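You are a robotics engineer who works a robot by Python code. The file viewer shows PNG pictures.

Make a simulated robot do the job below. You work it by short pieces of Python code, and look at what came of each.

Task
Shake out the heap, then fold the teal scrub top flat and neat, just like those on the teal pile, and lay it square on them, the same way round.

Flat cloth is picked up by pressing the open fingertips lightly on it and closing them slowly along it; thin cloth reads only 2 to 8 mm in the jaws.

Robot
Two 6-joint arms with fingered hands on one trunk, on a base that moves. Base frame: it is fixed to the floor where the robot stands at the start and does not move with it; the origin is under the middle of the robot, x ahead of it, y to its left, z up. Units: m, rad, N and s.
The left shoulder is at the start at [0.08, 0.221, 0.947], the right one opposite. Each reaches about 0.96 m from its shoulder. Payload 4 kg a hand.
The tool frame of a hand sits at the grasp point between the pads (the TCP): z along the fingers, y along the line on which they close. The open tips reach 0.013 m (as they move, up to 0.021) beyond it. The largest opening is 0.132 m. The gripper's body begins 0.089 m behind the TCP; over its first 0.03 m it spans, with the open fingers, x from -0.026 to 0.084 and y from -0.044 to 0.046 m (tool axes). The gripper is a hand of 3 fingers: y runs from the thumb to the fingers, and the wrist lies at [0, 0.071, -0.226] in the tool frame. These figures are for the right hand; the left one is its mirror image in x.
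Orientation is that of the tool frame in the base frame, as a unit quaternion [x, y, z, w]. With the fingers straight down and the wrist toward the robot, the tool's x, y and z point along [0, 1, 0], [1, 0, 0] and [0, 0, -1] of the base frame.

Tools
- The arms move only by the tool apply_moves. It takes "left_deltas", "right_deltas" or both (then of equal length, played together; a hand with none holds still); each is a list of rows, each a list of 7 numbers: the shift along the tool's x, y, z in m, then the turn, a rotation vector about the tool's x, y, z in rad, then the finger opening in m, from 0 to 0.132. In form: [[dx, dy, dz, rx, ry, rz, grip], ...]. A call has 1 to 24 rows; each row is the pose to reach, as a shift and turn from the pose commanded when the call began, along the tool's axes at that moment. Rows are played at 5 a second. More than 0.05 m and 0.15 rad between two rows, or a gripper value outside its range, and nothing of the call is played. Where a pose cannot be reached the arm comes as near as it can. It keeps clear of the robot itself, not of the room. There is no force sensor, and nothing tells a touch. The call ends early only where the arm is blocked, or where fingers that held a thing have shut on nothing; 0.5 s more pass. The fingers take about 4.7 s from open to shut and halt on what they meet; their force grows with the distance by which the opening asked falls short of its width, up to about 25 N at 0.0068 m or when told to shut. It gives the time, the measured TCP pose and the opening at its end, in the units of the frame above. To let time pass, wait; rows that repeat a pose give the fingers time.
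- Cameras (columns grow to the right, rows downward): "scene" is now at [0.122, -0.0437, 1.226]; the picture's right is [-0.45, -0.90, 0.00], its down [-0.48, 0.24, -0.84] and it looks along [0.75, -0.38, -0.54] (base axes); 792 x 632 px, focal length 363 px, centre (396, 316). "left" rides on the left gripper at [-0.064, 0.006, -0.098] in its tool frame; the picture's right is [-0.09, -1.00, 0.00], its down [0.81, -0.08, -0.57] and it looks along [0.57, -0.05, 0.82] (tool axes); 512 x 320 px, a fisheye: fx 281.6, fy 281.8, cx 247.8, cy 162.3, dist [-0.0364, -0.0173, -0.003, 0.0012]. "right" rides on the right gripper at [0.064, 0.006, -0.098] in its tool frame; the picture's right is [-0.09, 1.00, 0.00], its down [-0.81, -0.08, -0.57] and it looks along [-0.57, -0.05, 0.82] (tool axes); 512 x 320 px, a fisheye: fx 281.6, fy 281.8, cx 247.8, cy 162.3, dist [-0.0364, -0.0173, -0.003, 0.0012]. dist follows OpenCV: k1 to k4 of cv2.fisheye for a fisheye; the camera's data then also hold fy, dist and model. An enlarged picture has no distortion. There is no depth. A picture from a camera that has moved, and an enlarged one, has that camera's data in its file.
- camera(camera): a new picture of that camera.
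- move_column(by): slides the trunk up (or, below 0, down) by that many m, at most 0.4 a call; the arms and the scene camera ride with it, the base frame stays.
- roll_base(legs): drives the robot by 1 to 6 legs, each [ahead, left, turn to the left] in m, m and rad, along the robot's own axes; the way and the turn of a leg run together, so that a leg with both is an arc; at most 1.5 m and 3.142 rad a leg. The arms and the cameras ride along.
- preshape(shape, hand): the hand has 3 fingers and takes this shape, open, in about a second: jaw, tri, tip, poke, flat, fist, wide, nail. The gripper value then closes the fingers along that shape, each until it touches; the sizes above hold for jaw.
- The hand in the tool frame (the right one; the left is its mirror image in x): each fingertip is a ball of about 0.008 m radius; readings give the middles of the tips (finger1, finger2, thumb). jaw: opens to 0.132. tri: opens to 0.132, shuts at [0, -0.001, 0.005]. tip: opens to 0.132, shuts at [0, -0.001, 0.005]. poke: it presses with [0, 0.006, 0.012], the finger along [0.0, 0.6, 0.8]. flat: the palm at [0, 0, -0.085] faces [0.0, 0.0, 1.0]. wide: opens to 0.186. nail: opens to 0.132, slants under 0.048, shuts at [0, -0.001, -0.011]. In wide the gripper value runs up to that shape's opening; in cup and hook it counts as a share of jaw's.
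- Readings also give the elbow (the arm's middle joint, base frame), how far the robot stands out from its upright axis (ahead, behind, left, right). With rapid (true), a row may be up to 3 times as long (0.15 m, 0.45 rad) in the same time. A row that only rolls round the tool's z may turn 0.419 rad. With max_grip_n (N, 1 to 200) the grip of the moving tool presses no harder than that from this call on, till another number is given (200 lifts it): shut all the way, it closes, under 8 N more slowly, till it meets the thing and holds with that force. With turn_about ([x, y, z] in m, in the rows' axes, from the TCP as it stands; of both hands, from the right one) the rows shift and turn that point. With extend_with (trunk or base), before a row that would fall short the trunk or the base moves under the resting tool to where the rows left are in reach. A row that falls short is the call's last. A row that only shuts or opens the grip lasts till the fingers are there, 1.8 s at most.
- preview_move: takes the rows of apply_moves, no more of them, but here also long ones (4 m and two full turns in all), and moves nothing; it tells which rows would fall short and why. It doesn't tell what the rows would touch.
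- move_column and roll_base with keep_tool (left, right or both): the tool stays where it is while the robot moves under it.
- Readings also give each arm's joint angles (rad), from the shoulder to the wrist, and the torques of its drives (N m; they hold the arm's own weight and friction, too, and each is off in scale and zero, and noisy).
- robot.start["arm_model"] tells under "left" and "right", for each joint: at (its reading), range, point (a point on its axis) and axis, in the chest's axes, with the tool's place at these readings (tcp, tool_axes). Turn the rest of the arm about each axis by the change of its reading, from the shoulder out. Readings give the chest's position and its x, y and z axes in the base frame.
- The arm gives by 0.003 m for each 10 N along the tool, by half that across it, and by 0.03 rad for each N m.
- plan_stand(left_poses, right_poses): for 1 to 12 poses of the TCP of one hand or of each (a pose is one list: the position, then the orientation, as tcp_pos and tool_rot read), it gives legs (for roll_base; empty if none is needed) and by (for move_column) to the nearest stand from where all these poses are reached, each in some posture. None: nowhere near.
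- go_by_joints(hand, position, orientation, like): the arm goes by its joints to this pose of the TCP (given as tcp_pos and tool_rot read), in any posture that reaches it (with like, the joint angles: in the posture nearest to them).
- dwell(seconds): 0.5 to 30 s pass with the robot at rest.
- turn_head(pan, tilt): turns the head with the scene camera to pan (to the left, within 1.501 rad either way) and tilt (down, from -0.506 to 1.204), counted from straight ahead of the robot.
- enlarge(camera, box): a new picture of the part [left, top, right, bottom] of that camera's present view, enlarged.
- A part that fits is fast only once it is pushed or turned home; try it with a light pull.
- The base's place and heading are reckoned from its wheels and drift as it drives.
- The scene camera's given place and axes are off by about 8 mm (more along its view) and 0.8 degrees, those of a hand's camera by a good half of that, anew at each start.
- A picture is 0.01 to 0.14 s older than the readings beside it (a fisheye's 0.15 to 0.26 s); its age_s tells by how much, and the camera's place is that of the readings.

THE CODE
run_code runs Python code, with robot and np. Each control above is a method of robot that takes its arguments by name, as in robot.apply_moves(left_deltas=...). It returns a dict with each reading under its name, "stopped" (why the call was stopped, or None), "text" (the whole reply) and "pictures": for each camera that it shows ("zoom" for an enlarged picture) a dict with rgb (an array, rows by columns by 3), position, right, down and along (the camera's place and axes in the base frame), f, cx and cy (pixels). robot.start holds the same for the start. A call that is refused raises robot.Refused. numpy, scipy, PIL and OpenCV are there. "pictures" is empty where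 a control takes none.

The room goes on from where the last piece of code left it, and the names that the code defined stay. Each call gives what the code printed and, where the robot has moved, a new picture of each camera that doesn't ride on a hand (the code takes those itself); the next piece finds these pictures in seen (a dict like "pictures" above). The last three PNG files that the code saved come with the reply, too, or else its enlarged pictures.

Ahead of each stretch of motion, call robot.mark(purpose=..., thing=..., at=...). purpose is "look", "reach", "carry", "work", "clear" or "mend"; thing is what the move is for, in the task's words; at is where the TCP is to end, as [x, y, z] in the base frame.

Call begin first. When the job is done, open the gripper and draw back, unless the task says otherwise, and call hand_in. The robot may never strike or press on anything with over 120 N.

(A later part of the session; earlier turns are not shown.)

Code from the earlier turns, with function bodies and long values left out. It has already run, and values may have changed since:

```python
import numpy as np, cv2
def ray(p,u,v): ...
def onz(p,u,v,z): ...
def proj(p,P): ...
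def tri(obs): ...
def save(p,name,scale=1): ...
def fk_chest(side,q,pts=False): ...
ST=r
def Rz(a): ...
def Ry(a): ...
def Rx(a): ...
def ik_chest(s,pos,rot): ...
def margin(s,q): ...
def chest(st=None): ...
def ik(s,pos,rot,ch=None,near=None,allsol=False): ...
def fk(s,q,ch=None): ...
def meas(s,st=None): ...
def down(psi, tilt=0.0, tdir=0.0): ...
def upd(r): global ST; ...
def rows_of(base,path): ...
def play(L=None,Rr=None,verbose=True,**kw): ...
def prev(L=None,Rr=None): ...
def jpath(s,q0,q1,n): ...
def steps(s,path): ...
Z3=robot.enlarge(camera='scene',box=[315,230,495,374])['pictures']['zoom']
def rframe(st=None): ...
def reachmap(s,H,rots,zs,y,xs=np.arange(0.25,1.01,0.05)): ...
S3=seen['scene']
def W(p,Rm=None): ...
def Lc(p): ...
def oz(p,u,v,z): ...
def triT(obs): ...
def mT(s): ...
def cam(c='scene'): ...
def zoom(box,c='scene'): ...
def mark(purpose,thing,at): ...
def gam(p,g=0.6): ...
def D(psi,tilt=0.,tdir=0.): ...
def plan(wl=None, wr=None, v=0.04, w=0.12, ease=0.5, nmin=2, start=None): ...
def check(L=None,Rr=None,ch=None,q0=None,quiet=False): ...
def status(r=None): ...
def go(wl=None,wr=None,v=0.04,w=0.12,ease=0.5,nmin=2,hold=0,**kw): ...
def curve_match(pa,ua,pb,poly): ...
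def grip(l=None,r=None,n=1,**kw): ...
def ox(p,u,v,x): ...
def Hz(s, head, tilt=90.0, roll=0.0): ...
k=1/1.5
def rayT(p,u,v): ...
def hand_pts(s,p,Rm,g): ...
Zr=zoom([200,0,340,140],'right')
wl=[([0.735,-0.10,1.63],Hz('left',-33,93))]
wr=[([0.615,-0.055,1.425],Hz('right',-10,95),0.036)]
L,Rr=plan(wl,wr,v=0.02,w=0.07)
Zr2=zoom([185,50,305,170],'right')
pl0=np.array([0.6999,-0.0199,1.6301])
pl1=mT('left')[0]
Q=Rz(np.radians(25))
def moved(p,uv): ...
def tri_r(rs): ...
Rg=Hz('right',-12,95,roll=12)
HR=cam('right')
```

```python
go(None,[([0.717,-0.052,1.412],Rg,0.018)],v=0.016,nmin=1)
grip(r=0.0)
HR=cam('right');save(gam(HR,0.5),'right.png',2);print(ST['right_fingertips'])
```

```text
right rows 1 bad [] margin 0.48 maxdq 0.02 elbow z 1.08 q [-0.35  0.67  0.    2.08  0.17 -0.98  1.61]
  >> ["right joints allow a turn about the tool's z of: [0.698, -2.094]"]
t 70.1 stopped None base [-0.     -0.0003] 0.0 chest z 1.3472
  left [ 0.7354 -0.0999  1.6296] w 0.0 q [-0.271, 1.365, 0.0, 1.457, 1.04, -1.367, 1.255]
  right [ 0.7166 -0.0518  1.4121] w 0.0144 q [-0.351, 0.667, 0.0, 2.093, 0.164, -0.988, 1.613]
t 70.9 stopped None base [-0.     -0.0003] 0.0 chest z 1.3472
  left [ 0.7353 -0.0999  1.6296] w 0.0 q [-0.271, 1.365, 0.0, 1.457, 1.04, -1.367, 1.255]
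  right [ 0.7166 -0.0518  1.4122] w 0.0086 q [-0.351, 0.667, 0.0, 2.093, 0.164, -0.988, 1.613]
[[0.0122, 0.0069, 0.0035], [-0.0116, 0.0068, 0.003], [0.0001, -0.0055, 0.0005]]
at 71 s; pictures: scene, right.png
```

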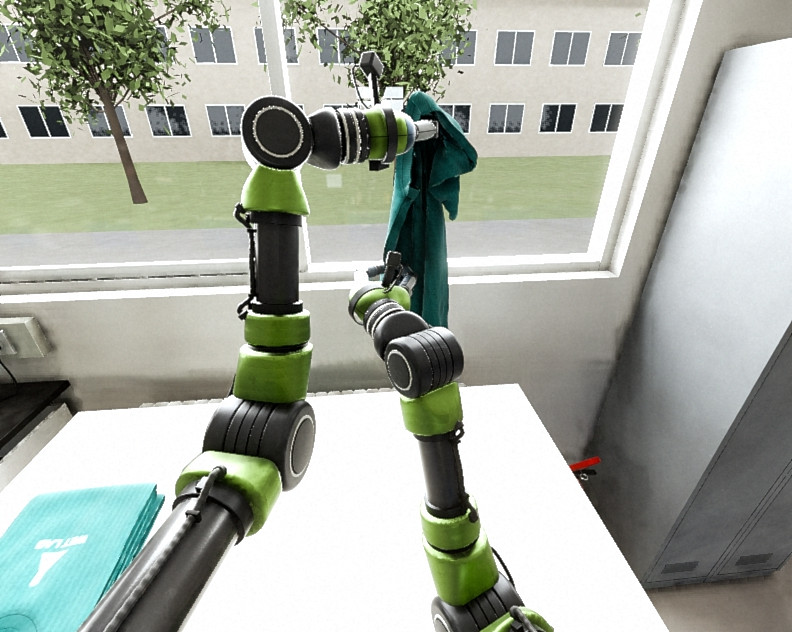

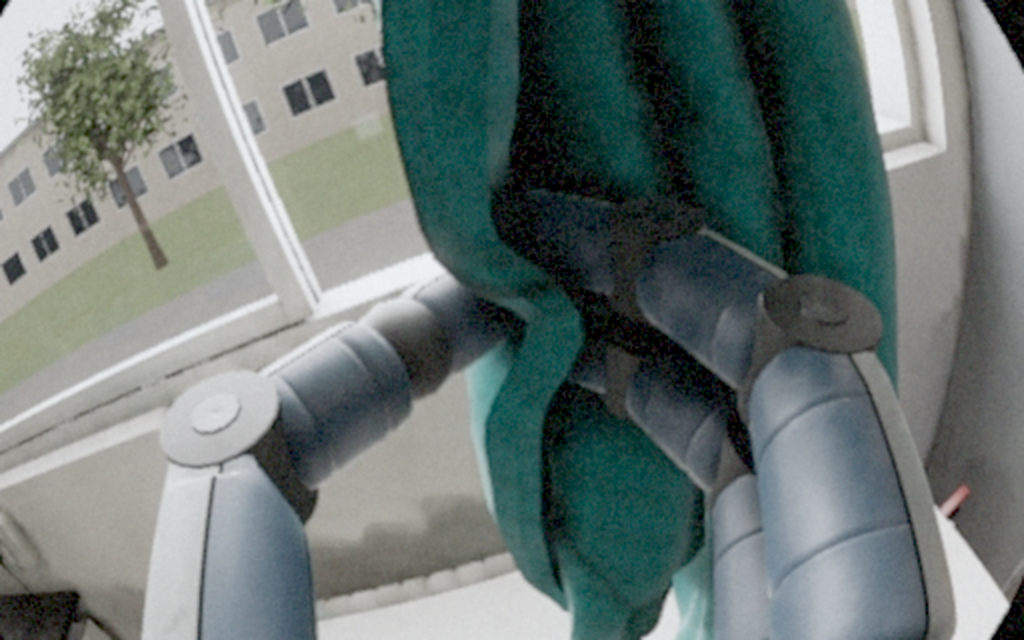

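```python
reachmap('right',1.347,[((psi,t),down(np.radians(psi),np.radians(t),np.radians(td))) for psi,td in ((0,0),(-30,0),(-30,20),(-45,0)) for t in (45,60,75,90)],[0.85,1.0,1.2,1.45,1.6],-0.21)
```

```text
(0, 45)
   z 0.85 ++##########....
   z 1.00 ...........+#...
   z 1.20 .............#..
   z 1.45 ................
   z 1.60 ................
(0, 60)
   z 0.85 +############...
   z 1.00 .....+++######..
   z 1.20 ............+##.
   z 1.45 .............#..
   z 1.60 ................
(0, 75)
   z 0.85 +############...
   z 1.00 ....+##########.
   z 1.20 ..........+####.
   z 1.45 .............##.
   z 1.60 ............+...
(0, 90)
   z 0.85 +############...
   z 1.00 ..++###########.
   z 1.20 .......+########
   z 1.45 ...........+####
   z 1.60 .+..........##..
(-30, 45)
   z 0.85 +############...
   z 1.00 ..........+##...
   z 1.20 .............#..
   z 1.45 +...............
   z 1.60 ................
(-30, 60)
   z 0.85 #############...
   z 1.00 .....#########..
   z 1.20 ...........+###.
   z 1.45 .............#..
   z 1.60 +...............
(-30, 75)
   z 0.85 +############...
   z 1.00 ....+##########.
   z 1.20 .........+#####.
   z 1.45 ............+##.
   z 1.60 ............+...
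(-30, 90)
   z 0.85 +############...
   z 1.00 .+++###########.
   z 1.20 .......+########
   z 1.45 ..........+#####
   z 1.60 .#.........+###.
(-30, 45)
   z 0.85 .+++++######....
   z 1.00 ..........+##...
   z 1.20 ................
   z 1.45 #+..............
   z 1.60 #...............
(-30, 60)
   z 0.85 .###########....
   z 1.00 ......++######..
   z 1.20 ...........+##..
   z 1.45 .++.............
   z 1.60 ##..............
(-30, 75)
   z 0.85 .+##########....
   z 1.00 ..++##########..
   z 1.20 ........++#####.
   z 1.45 ...........+##..
   z 1.60 ###........+#...
(-30, 90)
   z 0.85 ..##########....
   z 1.00 ..+###########..
   z 1.20 ......#########.
   z 1.45 .......++######.
   z 1.60 ####+....+####..
(-45, 45)
   z 0.85 +############...
   z 1.00 ........++####..
   z 1.20 ............+#..
   z 1.45 +...........+...
   z 1.60 ................
(-45, 60)
   z 0.85 #############...
   z 1.00 ....+#########..
   z 1.20 ..........+####.
   z 1.45 ............+#..
   z 1.60 #...............
(-45, 75)
   z 0.85 .############...
   z 1.00 ....+##########.
   z 1.20 .......+########
   z 1.45 ...........+###.
   z 1.60 .#.........+##..
(-45, 90)
   z 0.85 +############...
   z 1.00 ..+############.
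   z 1.20 .......#########
   z 1.45 .........+######
   z 1.60 .+........+####.
at 71 s; pictures: none, as the robot has not moved
```

```python
mark('work','scrub top, hang it by the shoulder',[0.79,-0.17,1.61])
wl=[([0.755,0.0,1.60],Hz('left',-40,92)),([0.78,0.02,1.50],Hz('left',-48,90))]
wr=[([0.745,-0.14,1.46],D(-65,92,0)),([0.79,-0.17,1.61],D(-25,94,15))]
L,Rr=plan(wl,wr,v=0.03,w=0.1)
d=[np.linalg.norm(a[0]-b[0]) for a,b in zip(L,Rr)];print(np.round(d,3))
check(L,Rr)
```

```text
[0.219 0.214 0.209 0.206 0.204 0.202 0.199 0.192 0.182 0.178 0.185 0.201 0.22 ]
left rows 13 bad [] margin 0.44 maxdq 0.06 elbow z 1.25 q [ 0.02  1.21  0.    1.29  1.56 -1.56  0.93]
right rows 13 bad [] margin 0.17 maxdq 0.11 elbow z 1.08 q [ 0.11  1.42  0.    1.46  0.78 -1.84  0.59]
at 71 s; pictures: none, as the robot has not moved
```

```python
play(L,Rr)
A=cam();save(A,'a.png')
print(ST['right_fingertips'])
```

```text
>> ["left joints allow a turn about the tool's z of: [4.189, -1.745]", "right joints allow a turn about the tool's z of: [2.443, -3.665]"]
t 74.7 stopped None base [-0.     -0.0003] 0.0 chest z 1.3472
  left [0.7796 0.0184 1.5012] w 0.0 q [0.019, 1.203, 0.0, 1.316, 1.559, -1.557, 0.946]
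  right [ 0.7901 -0.1692  1.6082] w 0.0082 q [0.106, 1.421, 0.0, 1.473, 0.78, -1.855, 0.602]
[[0.0122, 0.0069, 0.0035], [-0.0122, 0.0058, 0.0028], [0.0001, -0.0055, 0.0005]]
at 75 s; pictures: scene, a.png
```

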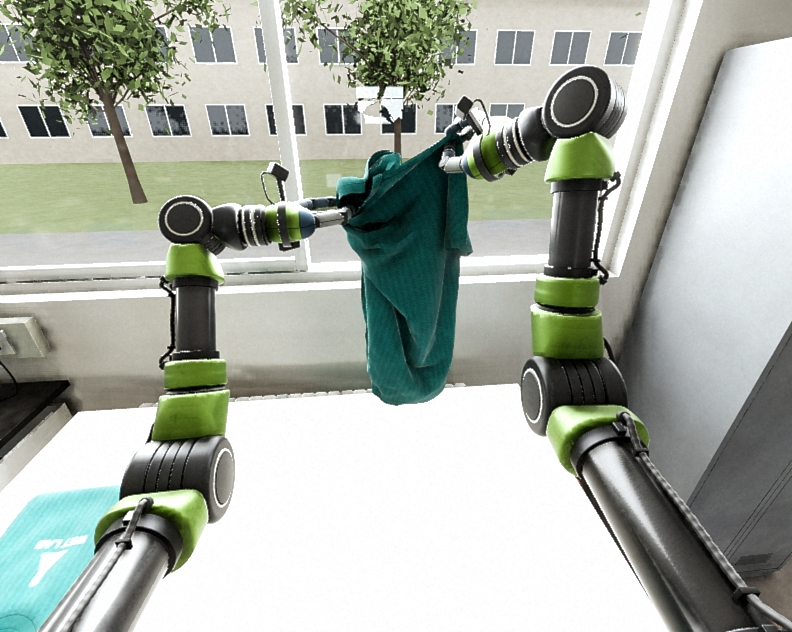

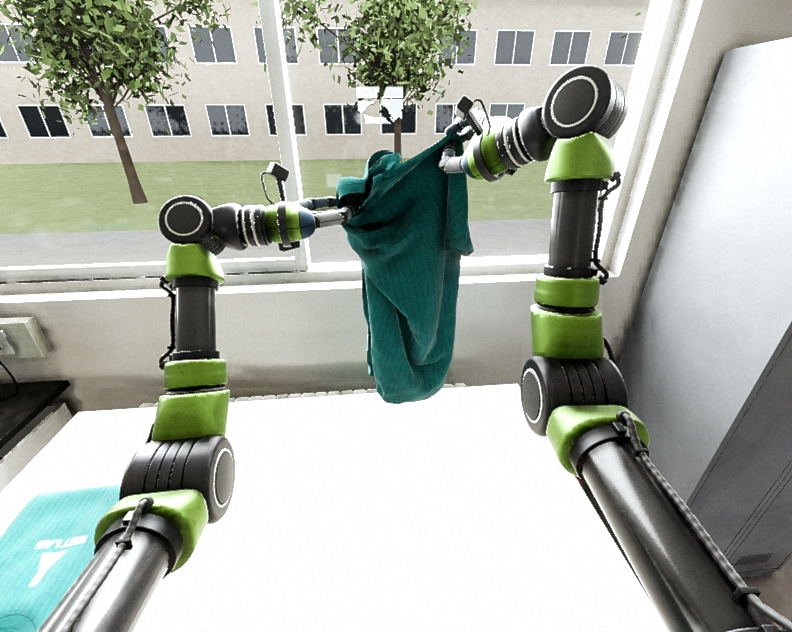

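```python
mark('clear','scrub top',[0.66,0.15,1.45])
grip(l=0.075)
go([([0.72,0.085,1.50],None,0.075),([0.66,0.15,1.43],Hz('left',-50,90),0.06)],None,v=0.03)
upd(robot.dwell(seconds=1.0))
```

```text
t 76.2 stopped None base [-0.     -0.0003] 0.0 chest z 1.3472
  left [0.78   0.0201 1.4999] w 0.0757 q [0.023, 1.199, 0.0, 1.318, 1.559, -1.559, 0.939]
  right [ 0.7903 -0.1706  1.6091] w 0.0078 q [0.108, 1.421, 0.0, 1.475, 0.778, -1.852, 0.604]
left rows 8 bad [] margin 0.30 maxdq 0.08 elbow z 1.14 q [ 0.29  0.9   0.    1.77  1.83 -1.7   1.11]
  >> ["left joints allow a turn about the tool's z of: [0.698, -1.745]"]
t 78.9 stopped None base [-0.     -0.0003] 0.0 chest z 1.3472
  left [0.659  0.15   1.4302] w 0.0597 q [0.293, 0.894, 0.0, 1.787, 1.831, -1.695, 1.122]
  right [ 0.79   -0.1696  1.6092] w 0.0078 q [0.106, 1.419, 0.0, 1.475, 0.777, -1.85, 0.604]
at 80 s; pictures: scene
```

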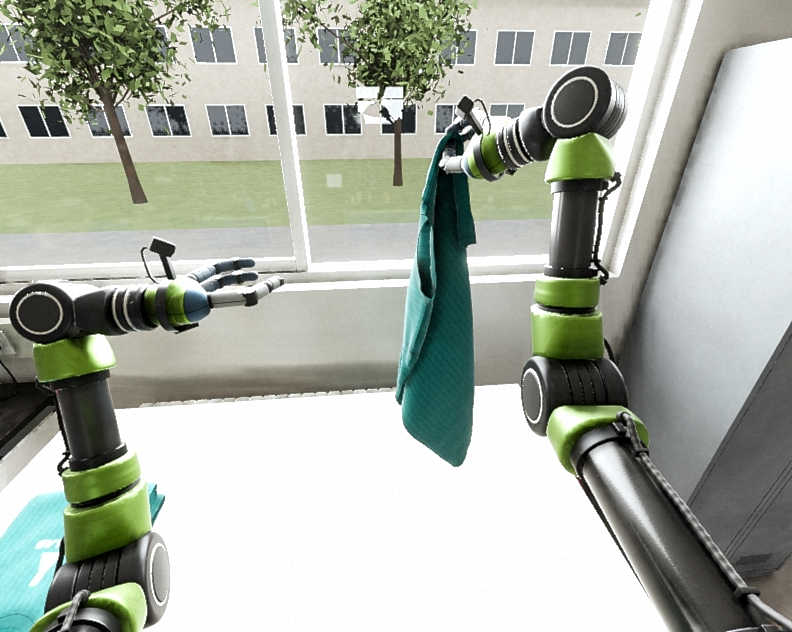

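```python
S6=seen['scene']
Zs=zoom([370,270,500,475]);save(gam(Zs,0.55),'z0.png')
Zs2=zoom([380,110,510,320]);save(gam(Zs2,0.5),'z2.png')
HL=cam('left');save(gam(HL,0.7),'left.png',2)
```

```text
at 83 s; pictures: z0.png, z2.png, left.png
```

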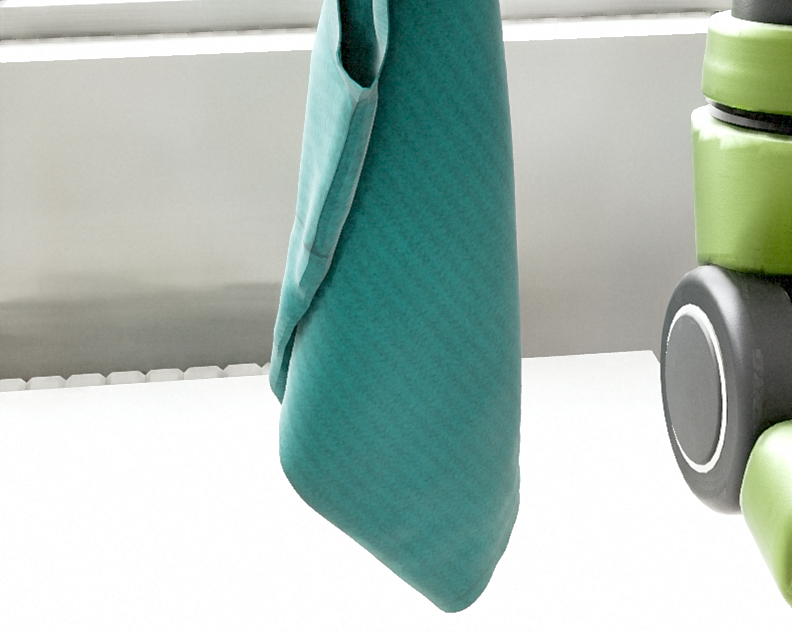

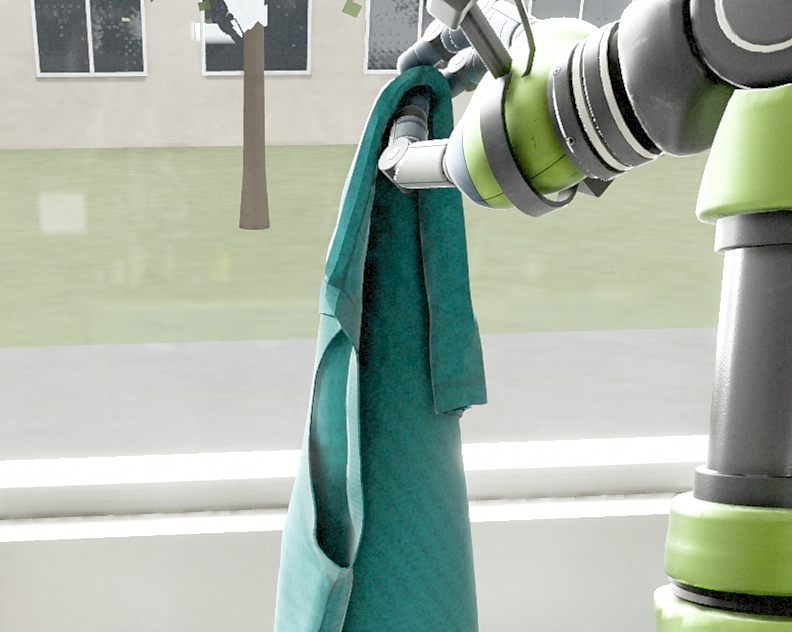

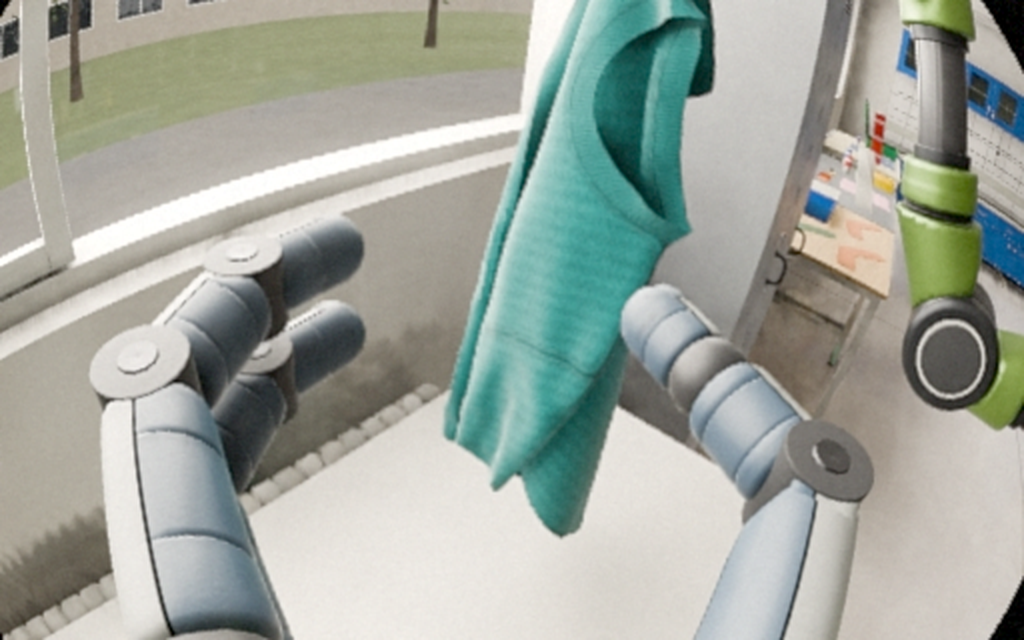

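```python
Zs=zoom([390,290,450,390]);save(gam(Zs,0.55),'z0.png')
Zl=zoom([215,110,355,250],'left');save(gam(Zl,0.7),'z1.png',1.5)
print(triT([(S6,412.5,352.5),(HL,592/2,378/2)]))
print('neck',triT([(S6,431,298),(HL,691/2,230/2)]))
```

```text
(array([ 0.7422, -0.102 ,  1.2112]), array([0.0002, 0.0002]))
neck (array([ 0.7053, -0.1267,  1.3513]), array([0.0001, 0.0001]))
at 84 s; pictures: z0.png, z1.png
```

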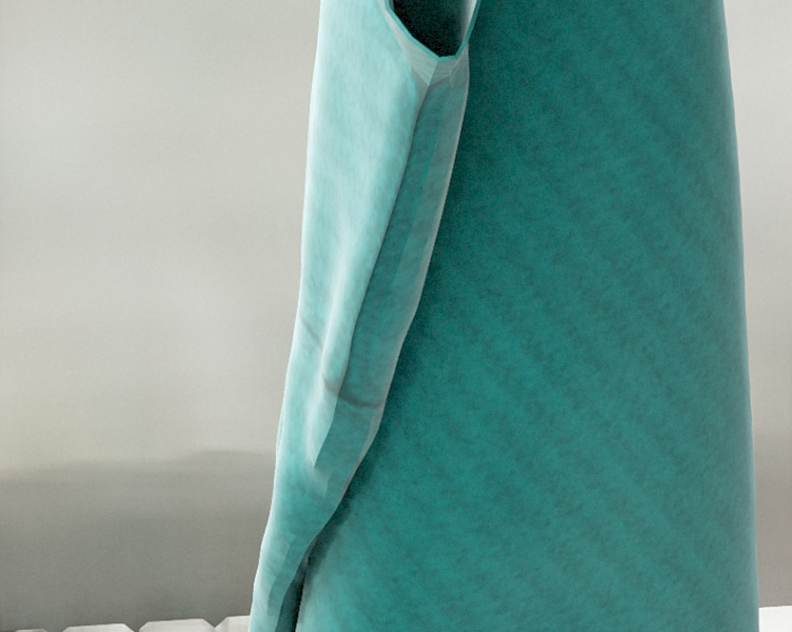

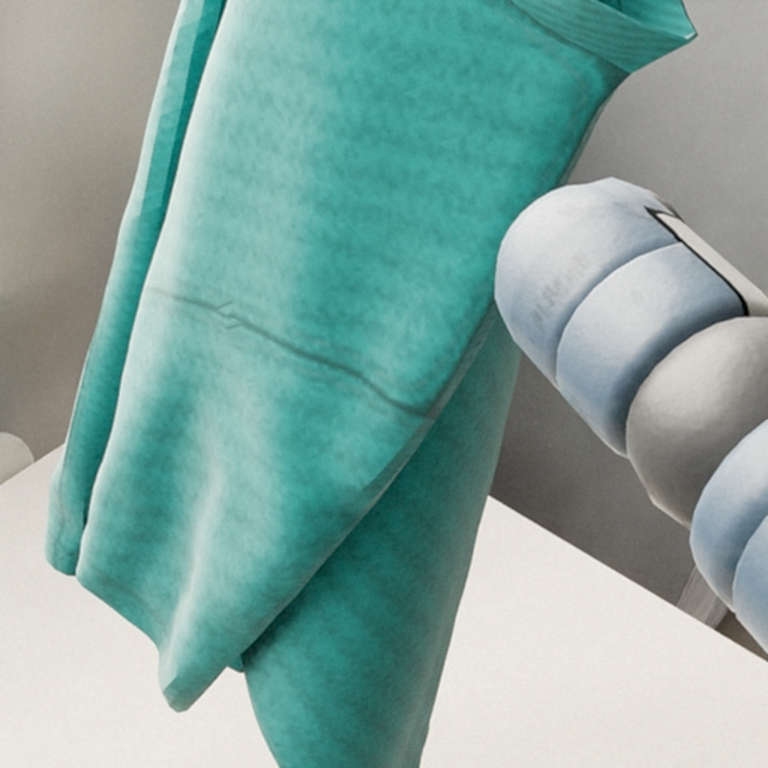

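```python
print(triT([(Zs,328,389),(Zl,428*k,413*k)]))
mark('reach','other shoulder of the scrub top',[0.755,-0.108,1.205])
Rg=Hz('left',-18,100,roll=10)
go([([0.645,0.02,1.28],Hz('left',-30,97,roll=5),0.04),([0.668,-0.078,1.195],Rg,0.032)],None,v=0.035)
HL=cam('left');save(gam(HL,0.6),'left.png',2)
```

```text
(array([ 0.7362, -0.095 ,  1.2195]), array([0.0011, 0.0011]))
left rows 10 bad [] margin 0.34 maxdq 0.12 elbow z 1.02 q [-0.4   0.25  0.    1.96  0.88 -0.83  0.66]
  >> ["left joints allow a turn about the tool's z of: [4.538, -1.396]"]
t 86.3 stopped None base [-0.     -0.0003] 0.0 chest z 1.3472
  left [ 0.6658 -0.0787  1.1942] w 0.0335 q [-0.4, 0.244, 0.0, 1.976, 0.864, -0.836, 0.672]
  right [ 0.79   -0.1712  1.609 ] w 0.0078 q [0.106, 1.419, 0.0, 1.471, 0.777, -1.85, 0.602]
at 86 s; pictures: scene, left.png
```

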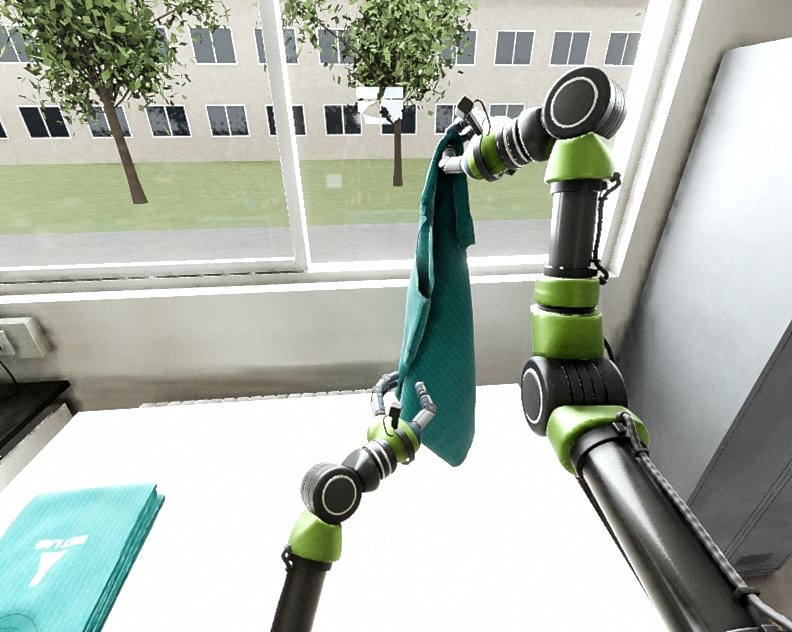

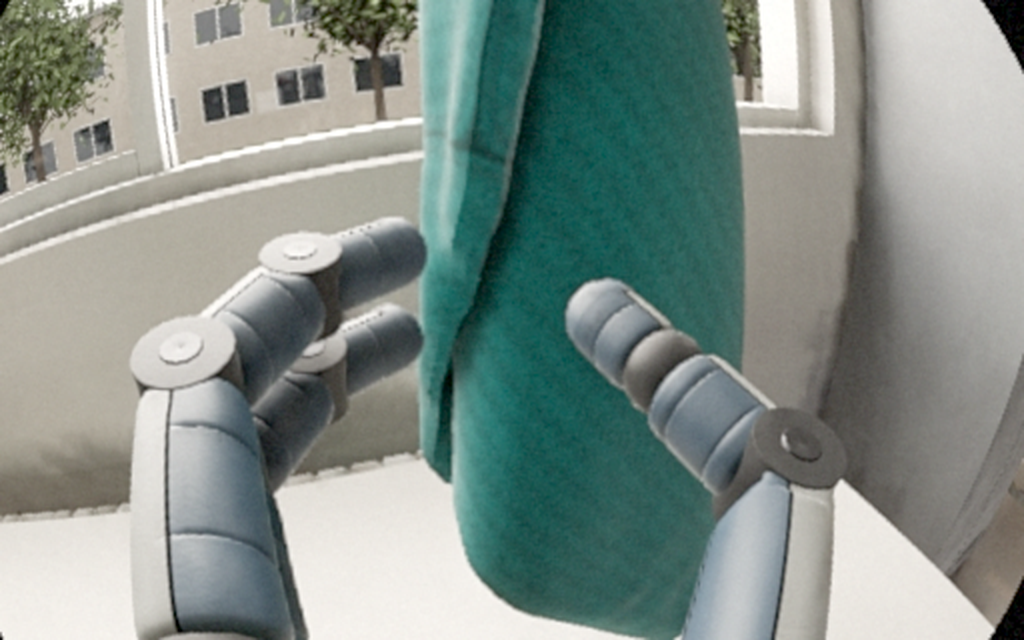

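```python
print('front edge',triT([(Zl,428*k,413*k),(HL,455/2,144/2)]),triT([(Zs,328,389),(HL,455/2,144/2)]))
print('back edge',triT([(Zs,385,405),(HL,510/2,162/2)]))
print(ox(HL,455/2,144/2,0.738),ox(HL,510/2,162/2,0.742))
Zl3=zoom([190,20,310,140],'left');save(gam(Zl3,0.6),'z1.png',1.5)
```

```text
front edge (array([ 0.7353, -0.0908,  1.2223]), array([0.0015, 0.0015])) (array([ 0.7334, -0.0918,  1.221 ]), array([0.0024, 0.0024]))
back edge (array([ 0.7366, -0.1105,  1.212 ]), array([0.0027, 0.0027]))
[ 0.738  -0.0904  1.2209] [ 0.742  -0.1095  1.2119]
at 86 s; pictures: z1.png
```

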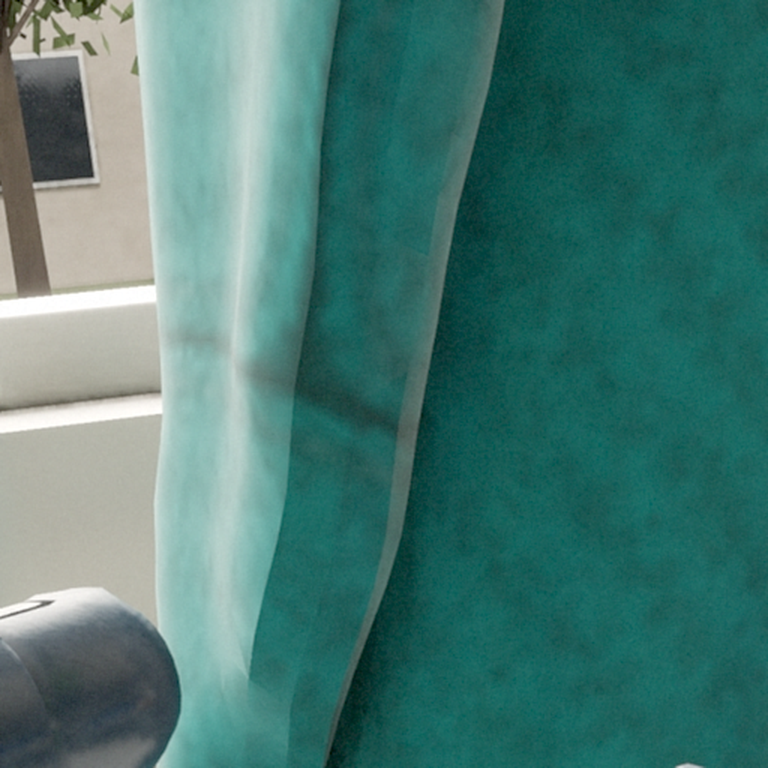

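```python
Rg=Hz('left',-15,100,roll=10)
go([([0.705,-0.089,1.207],Rg,0.033),([0.750,-0.102,1.215],Rg,0.033)],None,v=0.018)
HL=cam('left');save(gam(HL,0.6),'left0.png',2)
```

```text
left rows 6 bad [] margin 0.63 maxdq 0.06 elbow z 1.02 q [-0.4   0.47  0.    1.69  0.86 -0.76  0.64]
  >> ["left joints allow a turn about the tool's z of: [4.538, -1.222]"]
t 88.1 stopped None base [-0.     -0.0003] 0.0 chest z 1.3472
  left [ 0.7498 -0.102   1.2153] w 0.0335 q [-0.4, 0.466, 0.0, 1.702, 0.848, -0.768, 0.656]
  right [ 0.7899 -0.1713  1.6091] w 0.0078 q [0.106, 1.419, 0.0, 1.473, 0.777, -1.85, 0.604]
at 88 s; pictures: scene, left0.png
```

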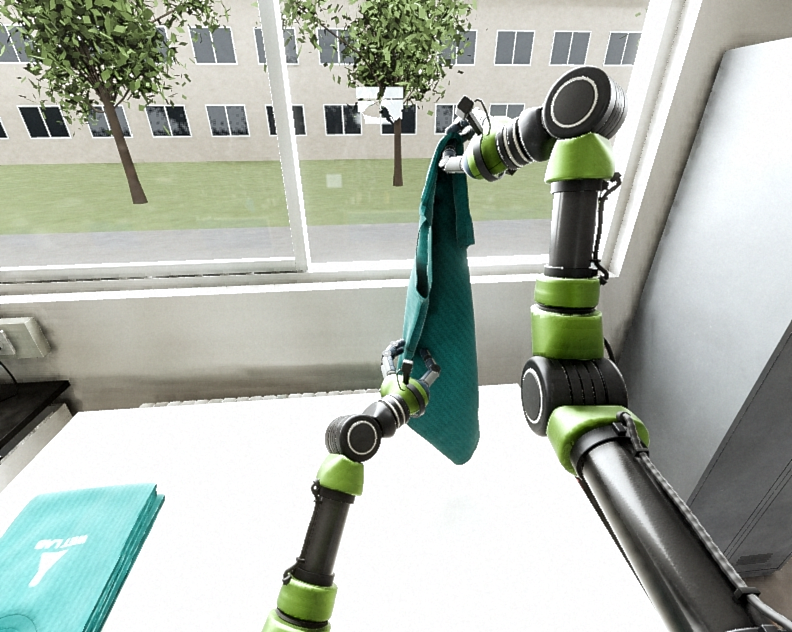

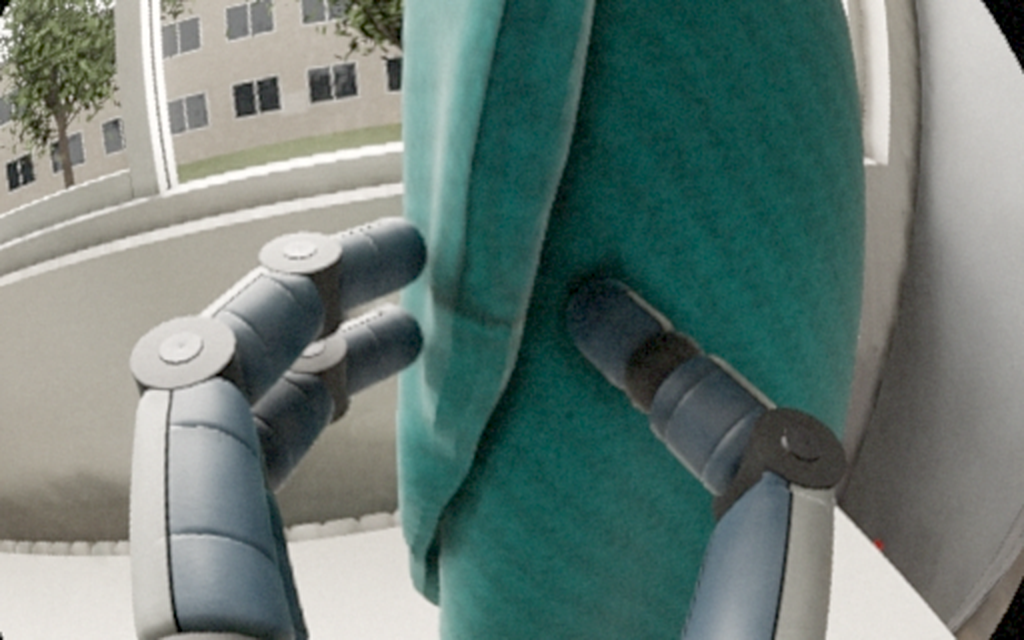

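```python
o,d=rayT(HL,480/2,312/2);X=o+d*(1.216-o[2])/d[2];p,Rm=mT('left');print(X,Rm.T@(X-p))
go([([0.755,-0.102,1.215],Rg,0.018)],None,v=0.018,nmin=2)
grip(l=0.0)
HL=cam('left');save(gam(HL,0.6),'left0.png',2);print(ST['left_fingertips'])
```

```text
[ 0.7479 -0.0984  1.216 ] [-0.0007  0.0031 -0.0026]
left rows 2 bad [] margin 0.89 maxdq 0.02 elbow z 1.03 q [-0.4   0.48  0.    1.67  0.87 -0.76  0.63]
  >> ["left joints allow a turn about the tool's z of: [4.538, -1.222]"]
t 91.5 stopped None base [-0.     -0.0003] 0.0 chest z 1.3472
  left [ 0.7558 -0.101   1.2146] w 0.0105 q [-0.394, 0.478, 0.0, 1.681, 0.862, -0.764, 0.641]
  right [ 0.79   -0.1713  1.6091] w 0.0078 q [0.106, 1.419, 0.0, 1.473, 0.777, -1.85, 0.602]
t 92.3 stopped None base [-0.     -0.0003] 0.0 chest z 1.3472
  left [ 0.7561 -0.101   1.2147] w 0.0082 q [-0.394, 0.478, 0.0, 1.681, 0.862, -0.764, 0.641]
  right [ 0.79   -0.1713  1.609 ] w 0.0078 q [0.106, 1.419, 0.0, 1.473, 0.777, -1.85, 0.602]
[[-0.0117, 0.0065, 0.003], [0.0115, 0.0065, 0.0035], [-0.0001, -0.0063, 0.0001]]
at 92 s; pictures: scene, left0.png
```

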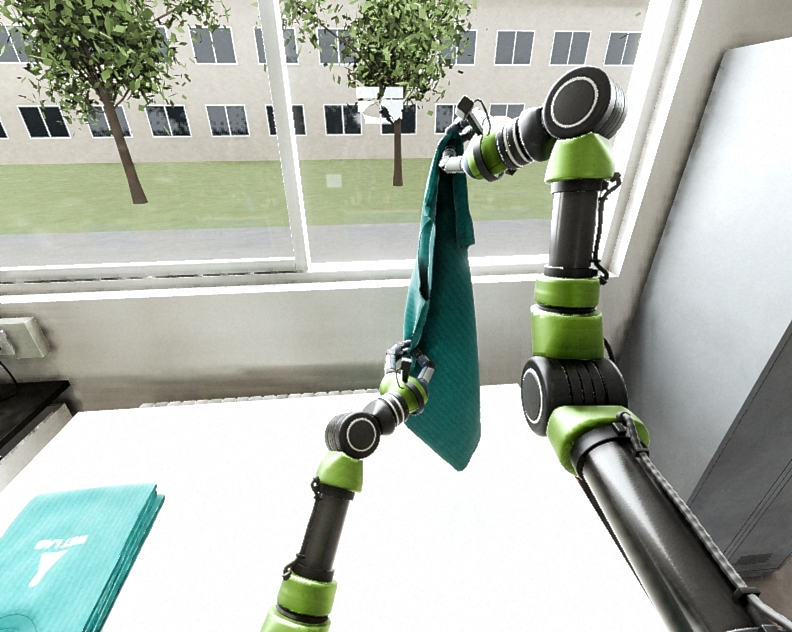

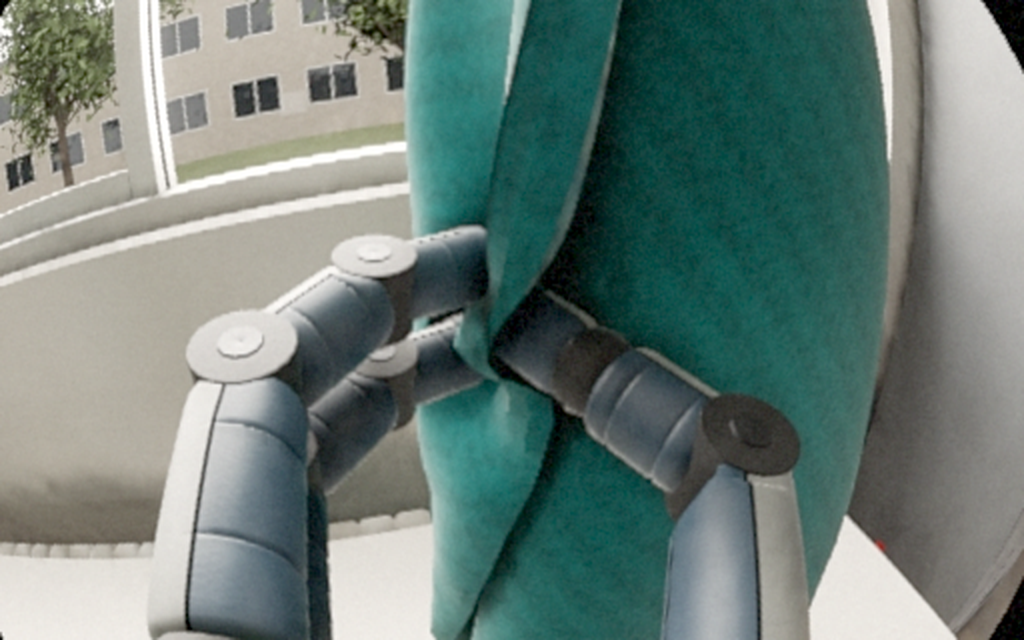

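```python
mark('work','shake out the scrub top by its shoulders',[0.79,0.2,1.54])
wl=[([0.765,0.06,1.30],D(55,97,-15),0.0),([0.79,0.205,1.54],D(25,94,-15))]
wr=[([0.79,-0.19,1.585],D(-25,94,15)),([0.79,-0.205,1.54],D(-25,94,15))]
L,Rr=plan(wl,wr,v=0.035,w=0.1)
d=[np.linalg.norm(a[0]-b[0]) for a,b in zip(L,Rr)];print(np.round(d,3))
if check(L,Rr) and max(d)<0.42:
    play(L,Rr);upd(robot.dwell(seconds=1.0))
```

```text
[0.397 0.392 0.388 0.384 0.382 0.379 0.378 0.378 0.379 0.383 0.389 0.396 0.404 0.41 ]
left rows 14 bad [] margin 0.18 maxdq 0.10 elbow z 1.03 q [ 0.17  1.24  0.    1.6   0.83 -1.83  0.55]
right rows 14 bad [] margin 0.16 maxdq 0.01 elbow z 1.26 q [ 0.17  1.25  0.    1.59  0.83 -1.83  0.54]
  >> ["left joints allow a turn about the tool's z of: [3.665, -2.443]", "right joints allow a turn about the tool's z of: [2.443, -3.491]"]
t 96.8 stopped None base [-0.     -0.0003] 0.0 chest z 1.3472
  left [0.7877 0.2059 1.5397] w 0.007 q [0.173, 1.239, 0.0, 1.625, 0.822, -1.834, 0.565]
  right [ 0.7909 -0.2037  1.5404] w 0.0078 q [0.176, 1.251, 0.0, 1.595, 0.833, -1.834, 0.546]
at 98 s; pictures: scene
```

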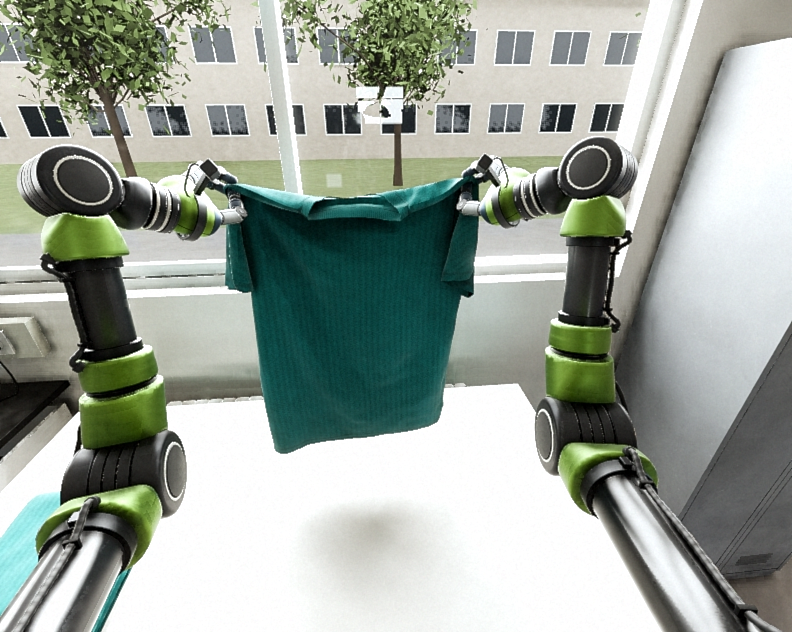

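```python
pl,Rl=mT('left');pr,Rr_=mT('right')
offs=[(0.0,0.05),(0.025,0.07),(0.0,-0.03),(-0.02,-0.06),(0.0,0.04),(0.025,0.07),(0.0,-0.03),(-0.02,-0.06),(0.0,0.03),(0.015,0.05),(0.0,-0.01),(0,-0.02),(0,-0.02)]
L=[(*W([0.795+a,0.208,1.54+b],D(25,94,-15)),0.0) for a,b in offs]
Rr=[(*W([0.795+a,-0.208,1.54+b],D(-25,94,15)),0.0) for a,b in offs]
if check(L,Rr):
    play(L,Rr,rapid=True);upd(robot.dwell(seconds=1.5))
S7=cam()
Z=zoom([200,140,510,470]);save(gam(Z,0.6),'z0.png')
```

```text
left rows 13 bad [] margin 0.17 maxdq 0.31 elbow z 1.20 q [ 0.18  1.2   0.    1.61  0.82 -1.81  0.53]
right rows 13 bad [] margin 0.17 maxdq 0.31 elbow z 1.21 q [ 0.18  1.2   0.    1.6   0.83 -1.81  0.52]
  >> ["left joints allow a turn about the tool's z of: [3.491, -2.443]", "right joints allow a turn about the tool's z of: [2.443, -3.491]"]
t 103.2 stopped None base [-0.     -0.0003] 0.0 chest z 1.3472
  left [0.7949 0.2075 1.5202] w 0.007 q [0.176, 1.203, 0.0, 1.621, 0.827, -1.815, 0.534]
  right [ 0.795  -0.2083  1.52  ] w 0.0078 q [0.182, 1.204, 0.0, 1.613, 0.833, -1.813, 0.524]
at 105 s; pictures: scene, z0.png
```

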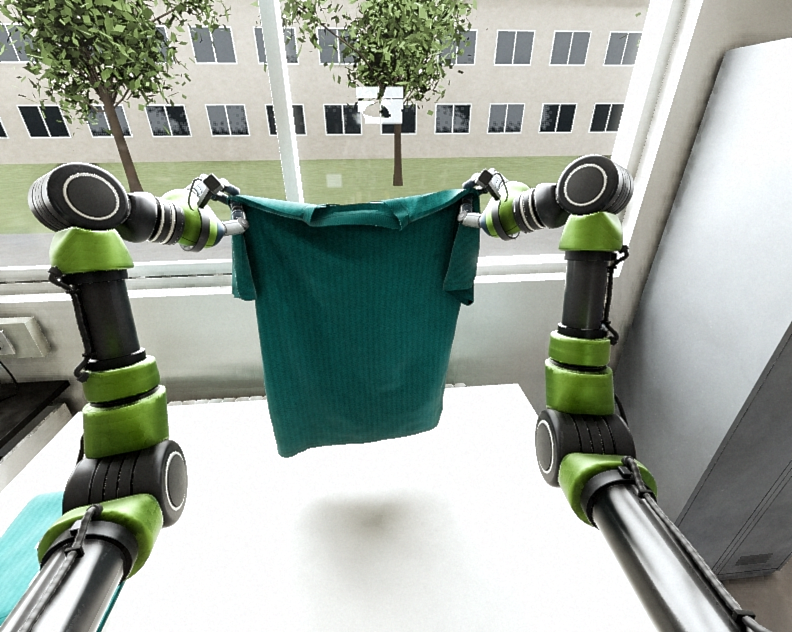

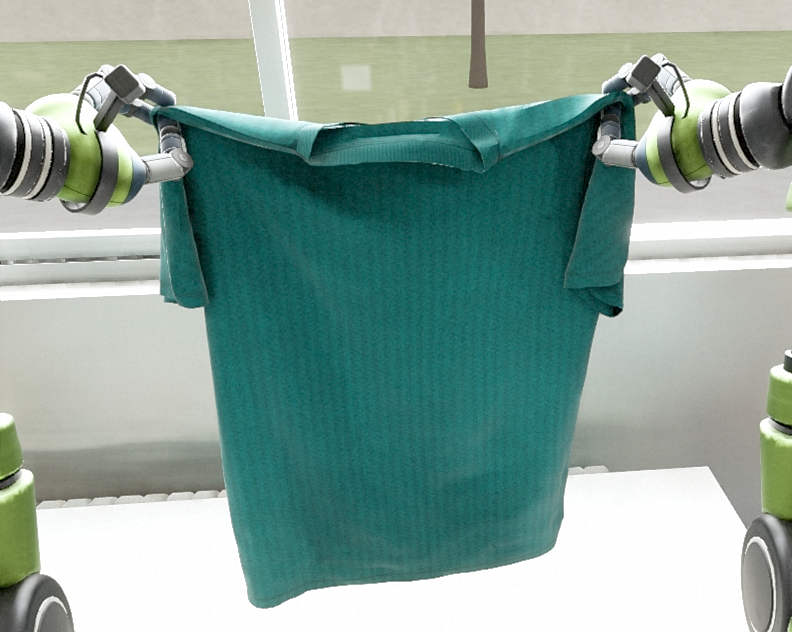

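```python
for n,uv in dict(hemL=(250,605),hemM=(420,580),hemR=(555,548),neckL=(312,163),neckR=(487,170),slL=(200,305),slR=(620,312),sideL=(207,310),sideR=(597,318)).items():
    print(n,ox(Z,*uv,0.78),ox(Z,*uv,0.83))
# pile from Z3 (taken before the drive) and S3
PZ=0.855
for n,uv in dict(FL=(302,30),FR=(690,135),NR=(556,530),NL=(89,382),neckL=(160,480),neckR=(440,561),front=(318,394),back=(305,495)).items():
    print(n,oz(Z3,*uv,PZ))
for n,uv in dict(FL=(106,280),FR=(207,279),NL=(42,388)).items(): print(n,oz(S3,*uv,PZ))
```

```text
hemL [0.78   0.2173 0.9001] [0.83   0.2348 0.8431]
hemM [ 0.78   -0.0015  0.9211] [ 0.83   -0.001   0.8658]
hemR [ 0.78   -0.1772  0.96  ] [ 0.83   -0.1904  0.9077]
neckL [0.78   0.0763 1.4662] [0.83   0.0828 1.4532]
neckR [ 0.78   -0.0842  1.4554] [ 0.83   -0.0901  1.4416]
slL [0.78   0.2008 1.3283] [0.83   0.2169 1.3047]
slR [ 0.78   -0.2282  1.299 ] [ 0.83   -0.2453  1.2731]
sideL [0.78   0.1951 1.3225] [0.83   0.2108 1.2984]
sideR [ 0.78   -0.2037  1.2931] [ 0.83   -0.2189  1.2667]
FL [0.7604 0.7871 0.855 ]
FR [0.767  0.5201 0.855 ]
NR [0.4596 0.5062 0.855 ]
NL [0.4488 0.7809 0.855 ]
neckL [0.4061 0.7143 0.855 ]
neckR [0.4183 0.5563 0.855 ]
front [0.4914 0.658  0.855 ]
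back [0.4278 0.6379 0.855 ]
FL [0.7566 0.7798 0.855 ]
FR [0.7599 0.5099 0.855 ]
NL [0.4448 0.7753 0.855 ]
at 105 s; pictures: none, as the robot has not moved
```

```python
mark('carry','scrub top, to lay it face down on the table',[0.27,0.208,1.05])
r=upd(robot.roll_base(legs=[[-0.40,0,0]]));status()
bx=Lc([*ST['robot x, y, heading'][:2],0])[0]
def sym(ws):
    wl=[([p[0],p[1],p[2]],D(a,t,-td),g) for p,(a,t,td),g in ws]
    wr=[([p[0],-p[1],p[2]],D(-a,t,td),g) for p,(a,t,td),g in ws]
    return wl,wr
wl,wr=sym([([0.285,0.206,1.50],(65,92,15),0.0),([0.26,0.206,1.30],(85,80,10),0.0),([0.27,0.206,1.03],(85,42,5),0.0)])
L,Rr=plan(wl,wr,v=0.03,w=0.1);check(L,Rr)
```

```text
t 108.4 stopped None base [-0.4058  0.0024] -0.003 chest z 1.3472
  left [0.3911 0.2064 1.5193] w 0.007 q [0.178, 1.203, 0.0, 1.62, 0.829, -1.815, 0.534]
  right [ 0.3911 -0.2095  1.5193] w 0.0078 q [0.182, 1.204, 0.0, 1.613, 0.833, -1.813, 0.524]
left rows 28 bad [] margin 0.20 maxdq 0.10 elbow z 9.00 q [ 0.15  0.35  0.    1.91  0.85 -1.67  1.41]
right rows 28 bad [] margin 0.20 maxdq 0.10 elbow z 9.00 q [ 0.15  0.36  0.    1.91  0.85 -1.67  1.41]
at 109 s; pictures: scene
```

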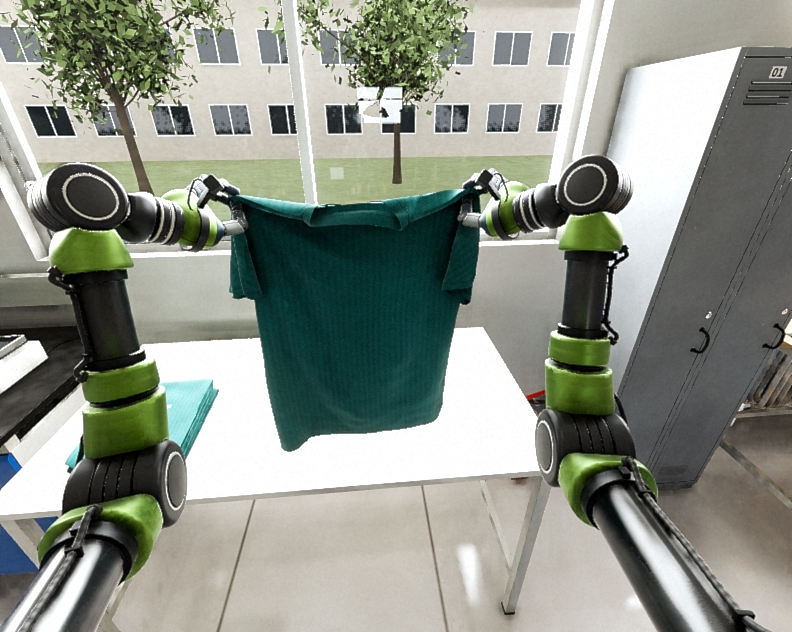

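```python
wl,wr=sym([([0.285,0.204,1.51],(65,92,15),0.0),([0.255,0.203,1.32],(85,80,10),0.0),([0.27,0.203,1.03],(85,42,5),0.0)])
go(wl,wr,v=0.03,w=0.1)
upd(robot.turn_head(pan=0.0,tilt=0.85))
Z=zoom([250,200,540,480]);save(gam(Z,0.6),'z0.png')
```

```text
left rows 29 bad [] margin 0.20 maxdq 0.10 elbow z 9.00 q [ 0.15  0.35  0.    1.92  0.85 -1.66  1.42]
right rows 29 bad [] margin 0.20 maxdq 0.10 elbow z 9.00 q [ 0.15  0.36  0.    1.91  0.85 -1.66  1.41]
  >> ["left joints allow a turn about the tool's z of: [0.698, -1.571]", "right joints allow a turn about the tool's z of: [1.571, -0.698]"]
  >> ["left joints allow a turn about the tool's z of: [0.524, -1.396]", "right joints allow a turn about the tool's z of: [1.396, -0.524]"]
t 118.5 stopped None base [-0.4057  0.0023] -0.003 chest z 1.3472
  left [0.2691 0.203  1.03  ] w 0.0059 q [0.147, 0.347, 0.0, 1.923, 0.841, -1.662, 1.422]
  right [ 0.2695 -0.2026  1.0306] w 0.0078 q [0.145, 0.356, 0.0, 1.915, 0.845, -1.67, 1.417]
at 120 s; pictures: scene, z0.png
```

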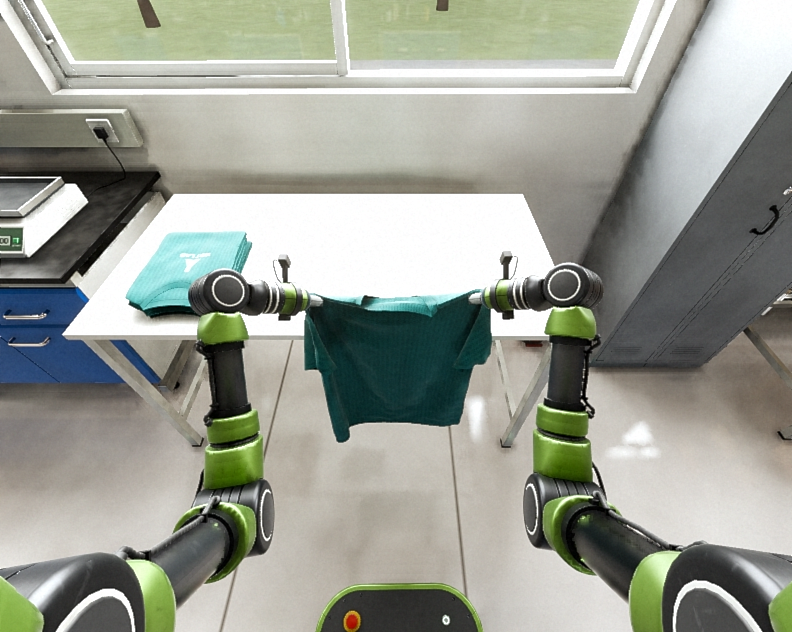

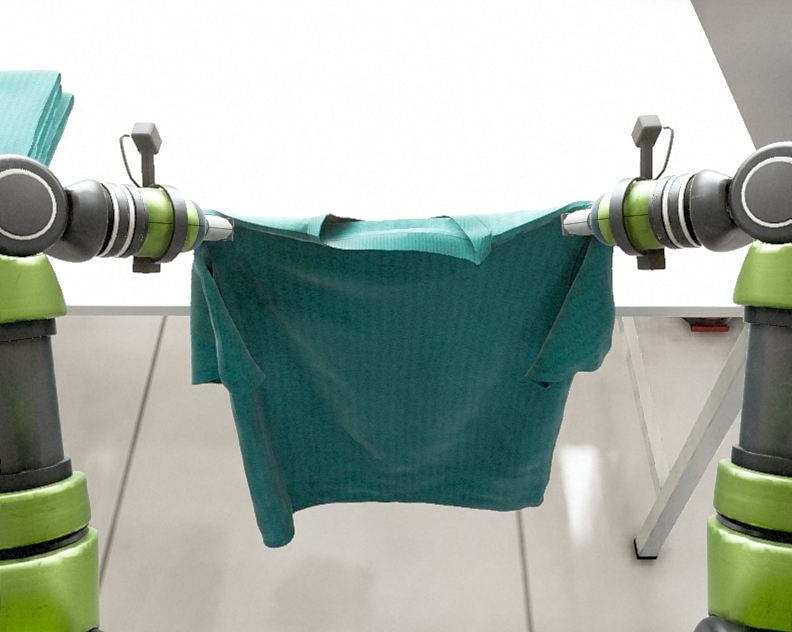

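```python
mark('carry','scrub top, lay it face down on the table',[0.94,0.21,0.84])
wl,wr=sym([([0.33,0.206,0.96],(45,52,5),0.0),([0.385,0.209,0.89],(22,55,5),0.0)])
go(wl,wr,v=0.025,w=0.1)
r=upd(robot.roll_base(legs=[[0.45,0,0.002]]));status()
S8=cam()
Z=zoom([220,220,580,520]);save(gam(Z,0.7),'z0.png')
```

```text
left rows 12 bad [] margin 0.28 maxdq 0.12 elbow z 9.00 q [ 0.06  0.52  0.    1.24  0.34 -1.5   0.2 ]
right rows 12 bad [] margin 0.28 maxdq 0.12 elbow z 9.00 q [ 0.06  0.53  0.    1.23  0.34 -1.5   0.2 ]
  >> ["left joints allow a turn about the tool's z of: [3.316, -2.618]", "right joints allow a turn about the tool's z of: [2.618, -3.316]"]
t 123.7 stopped None base [-0.4057  0.0023] -0.003 chest z 1.3472
  left [0.3862 0.2097 0.89  ] w 0.0059 q [0.063, 0.524, 0.0, 1.251, 0.34, -1.51, 0.195]
  right [ 0.385  -0.2084  0.8908] w 0.0078 q [0.058, 0.518, 0.0, 1.257, 0.346, -1.501, 0.204]
t 127.5 stopped None base [0.0585 0.0039] -0.005 chest z 1.3472
  left [0.8508 0.2072 0.8901] w 0.0059 q [0.063, 0.527, 0.0, 1.248, 0.34, -1.51, 0.195]
  right [ 0.8479 -0.2109  0.8904] w 0.0078 q [0.058, 0.52, 0.0, 1.257, 0.346, -1.501, 0.204]
at 128 s; pictures: scene, z0.png
```

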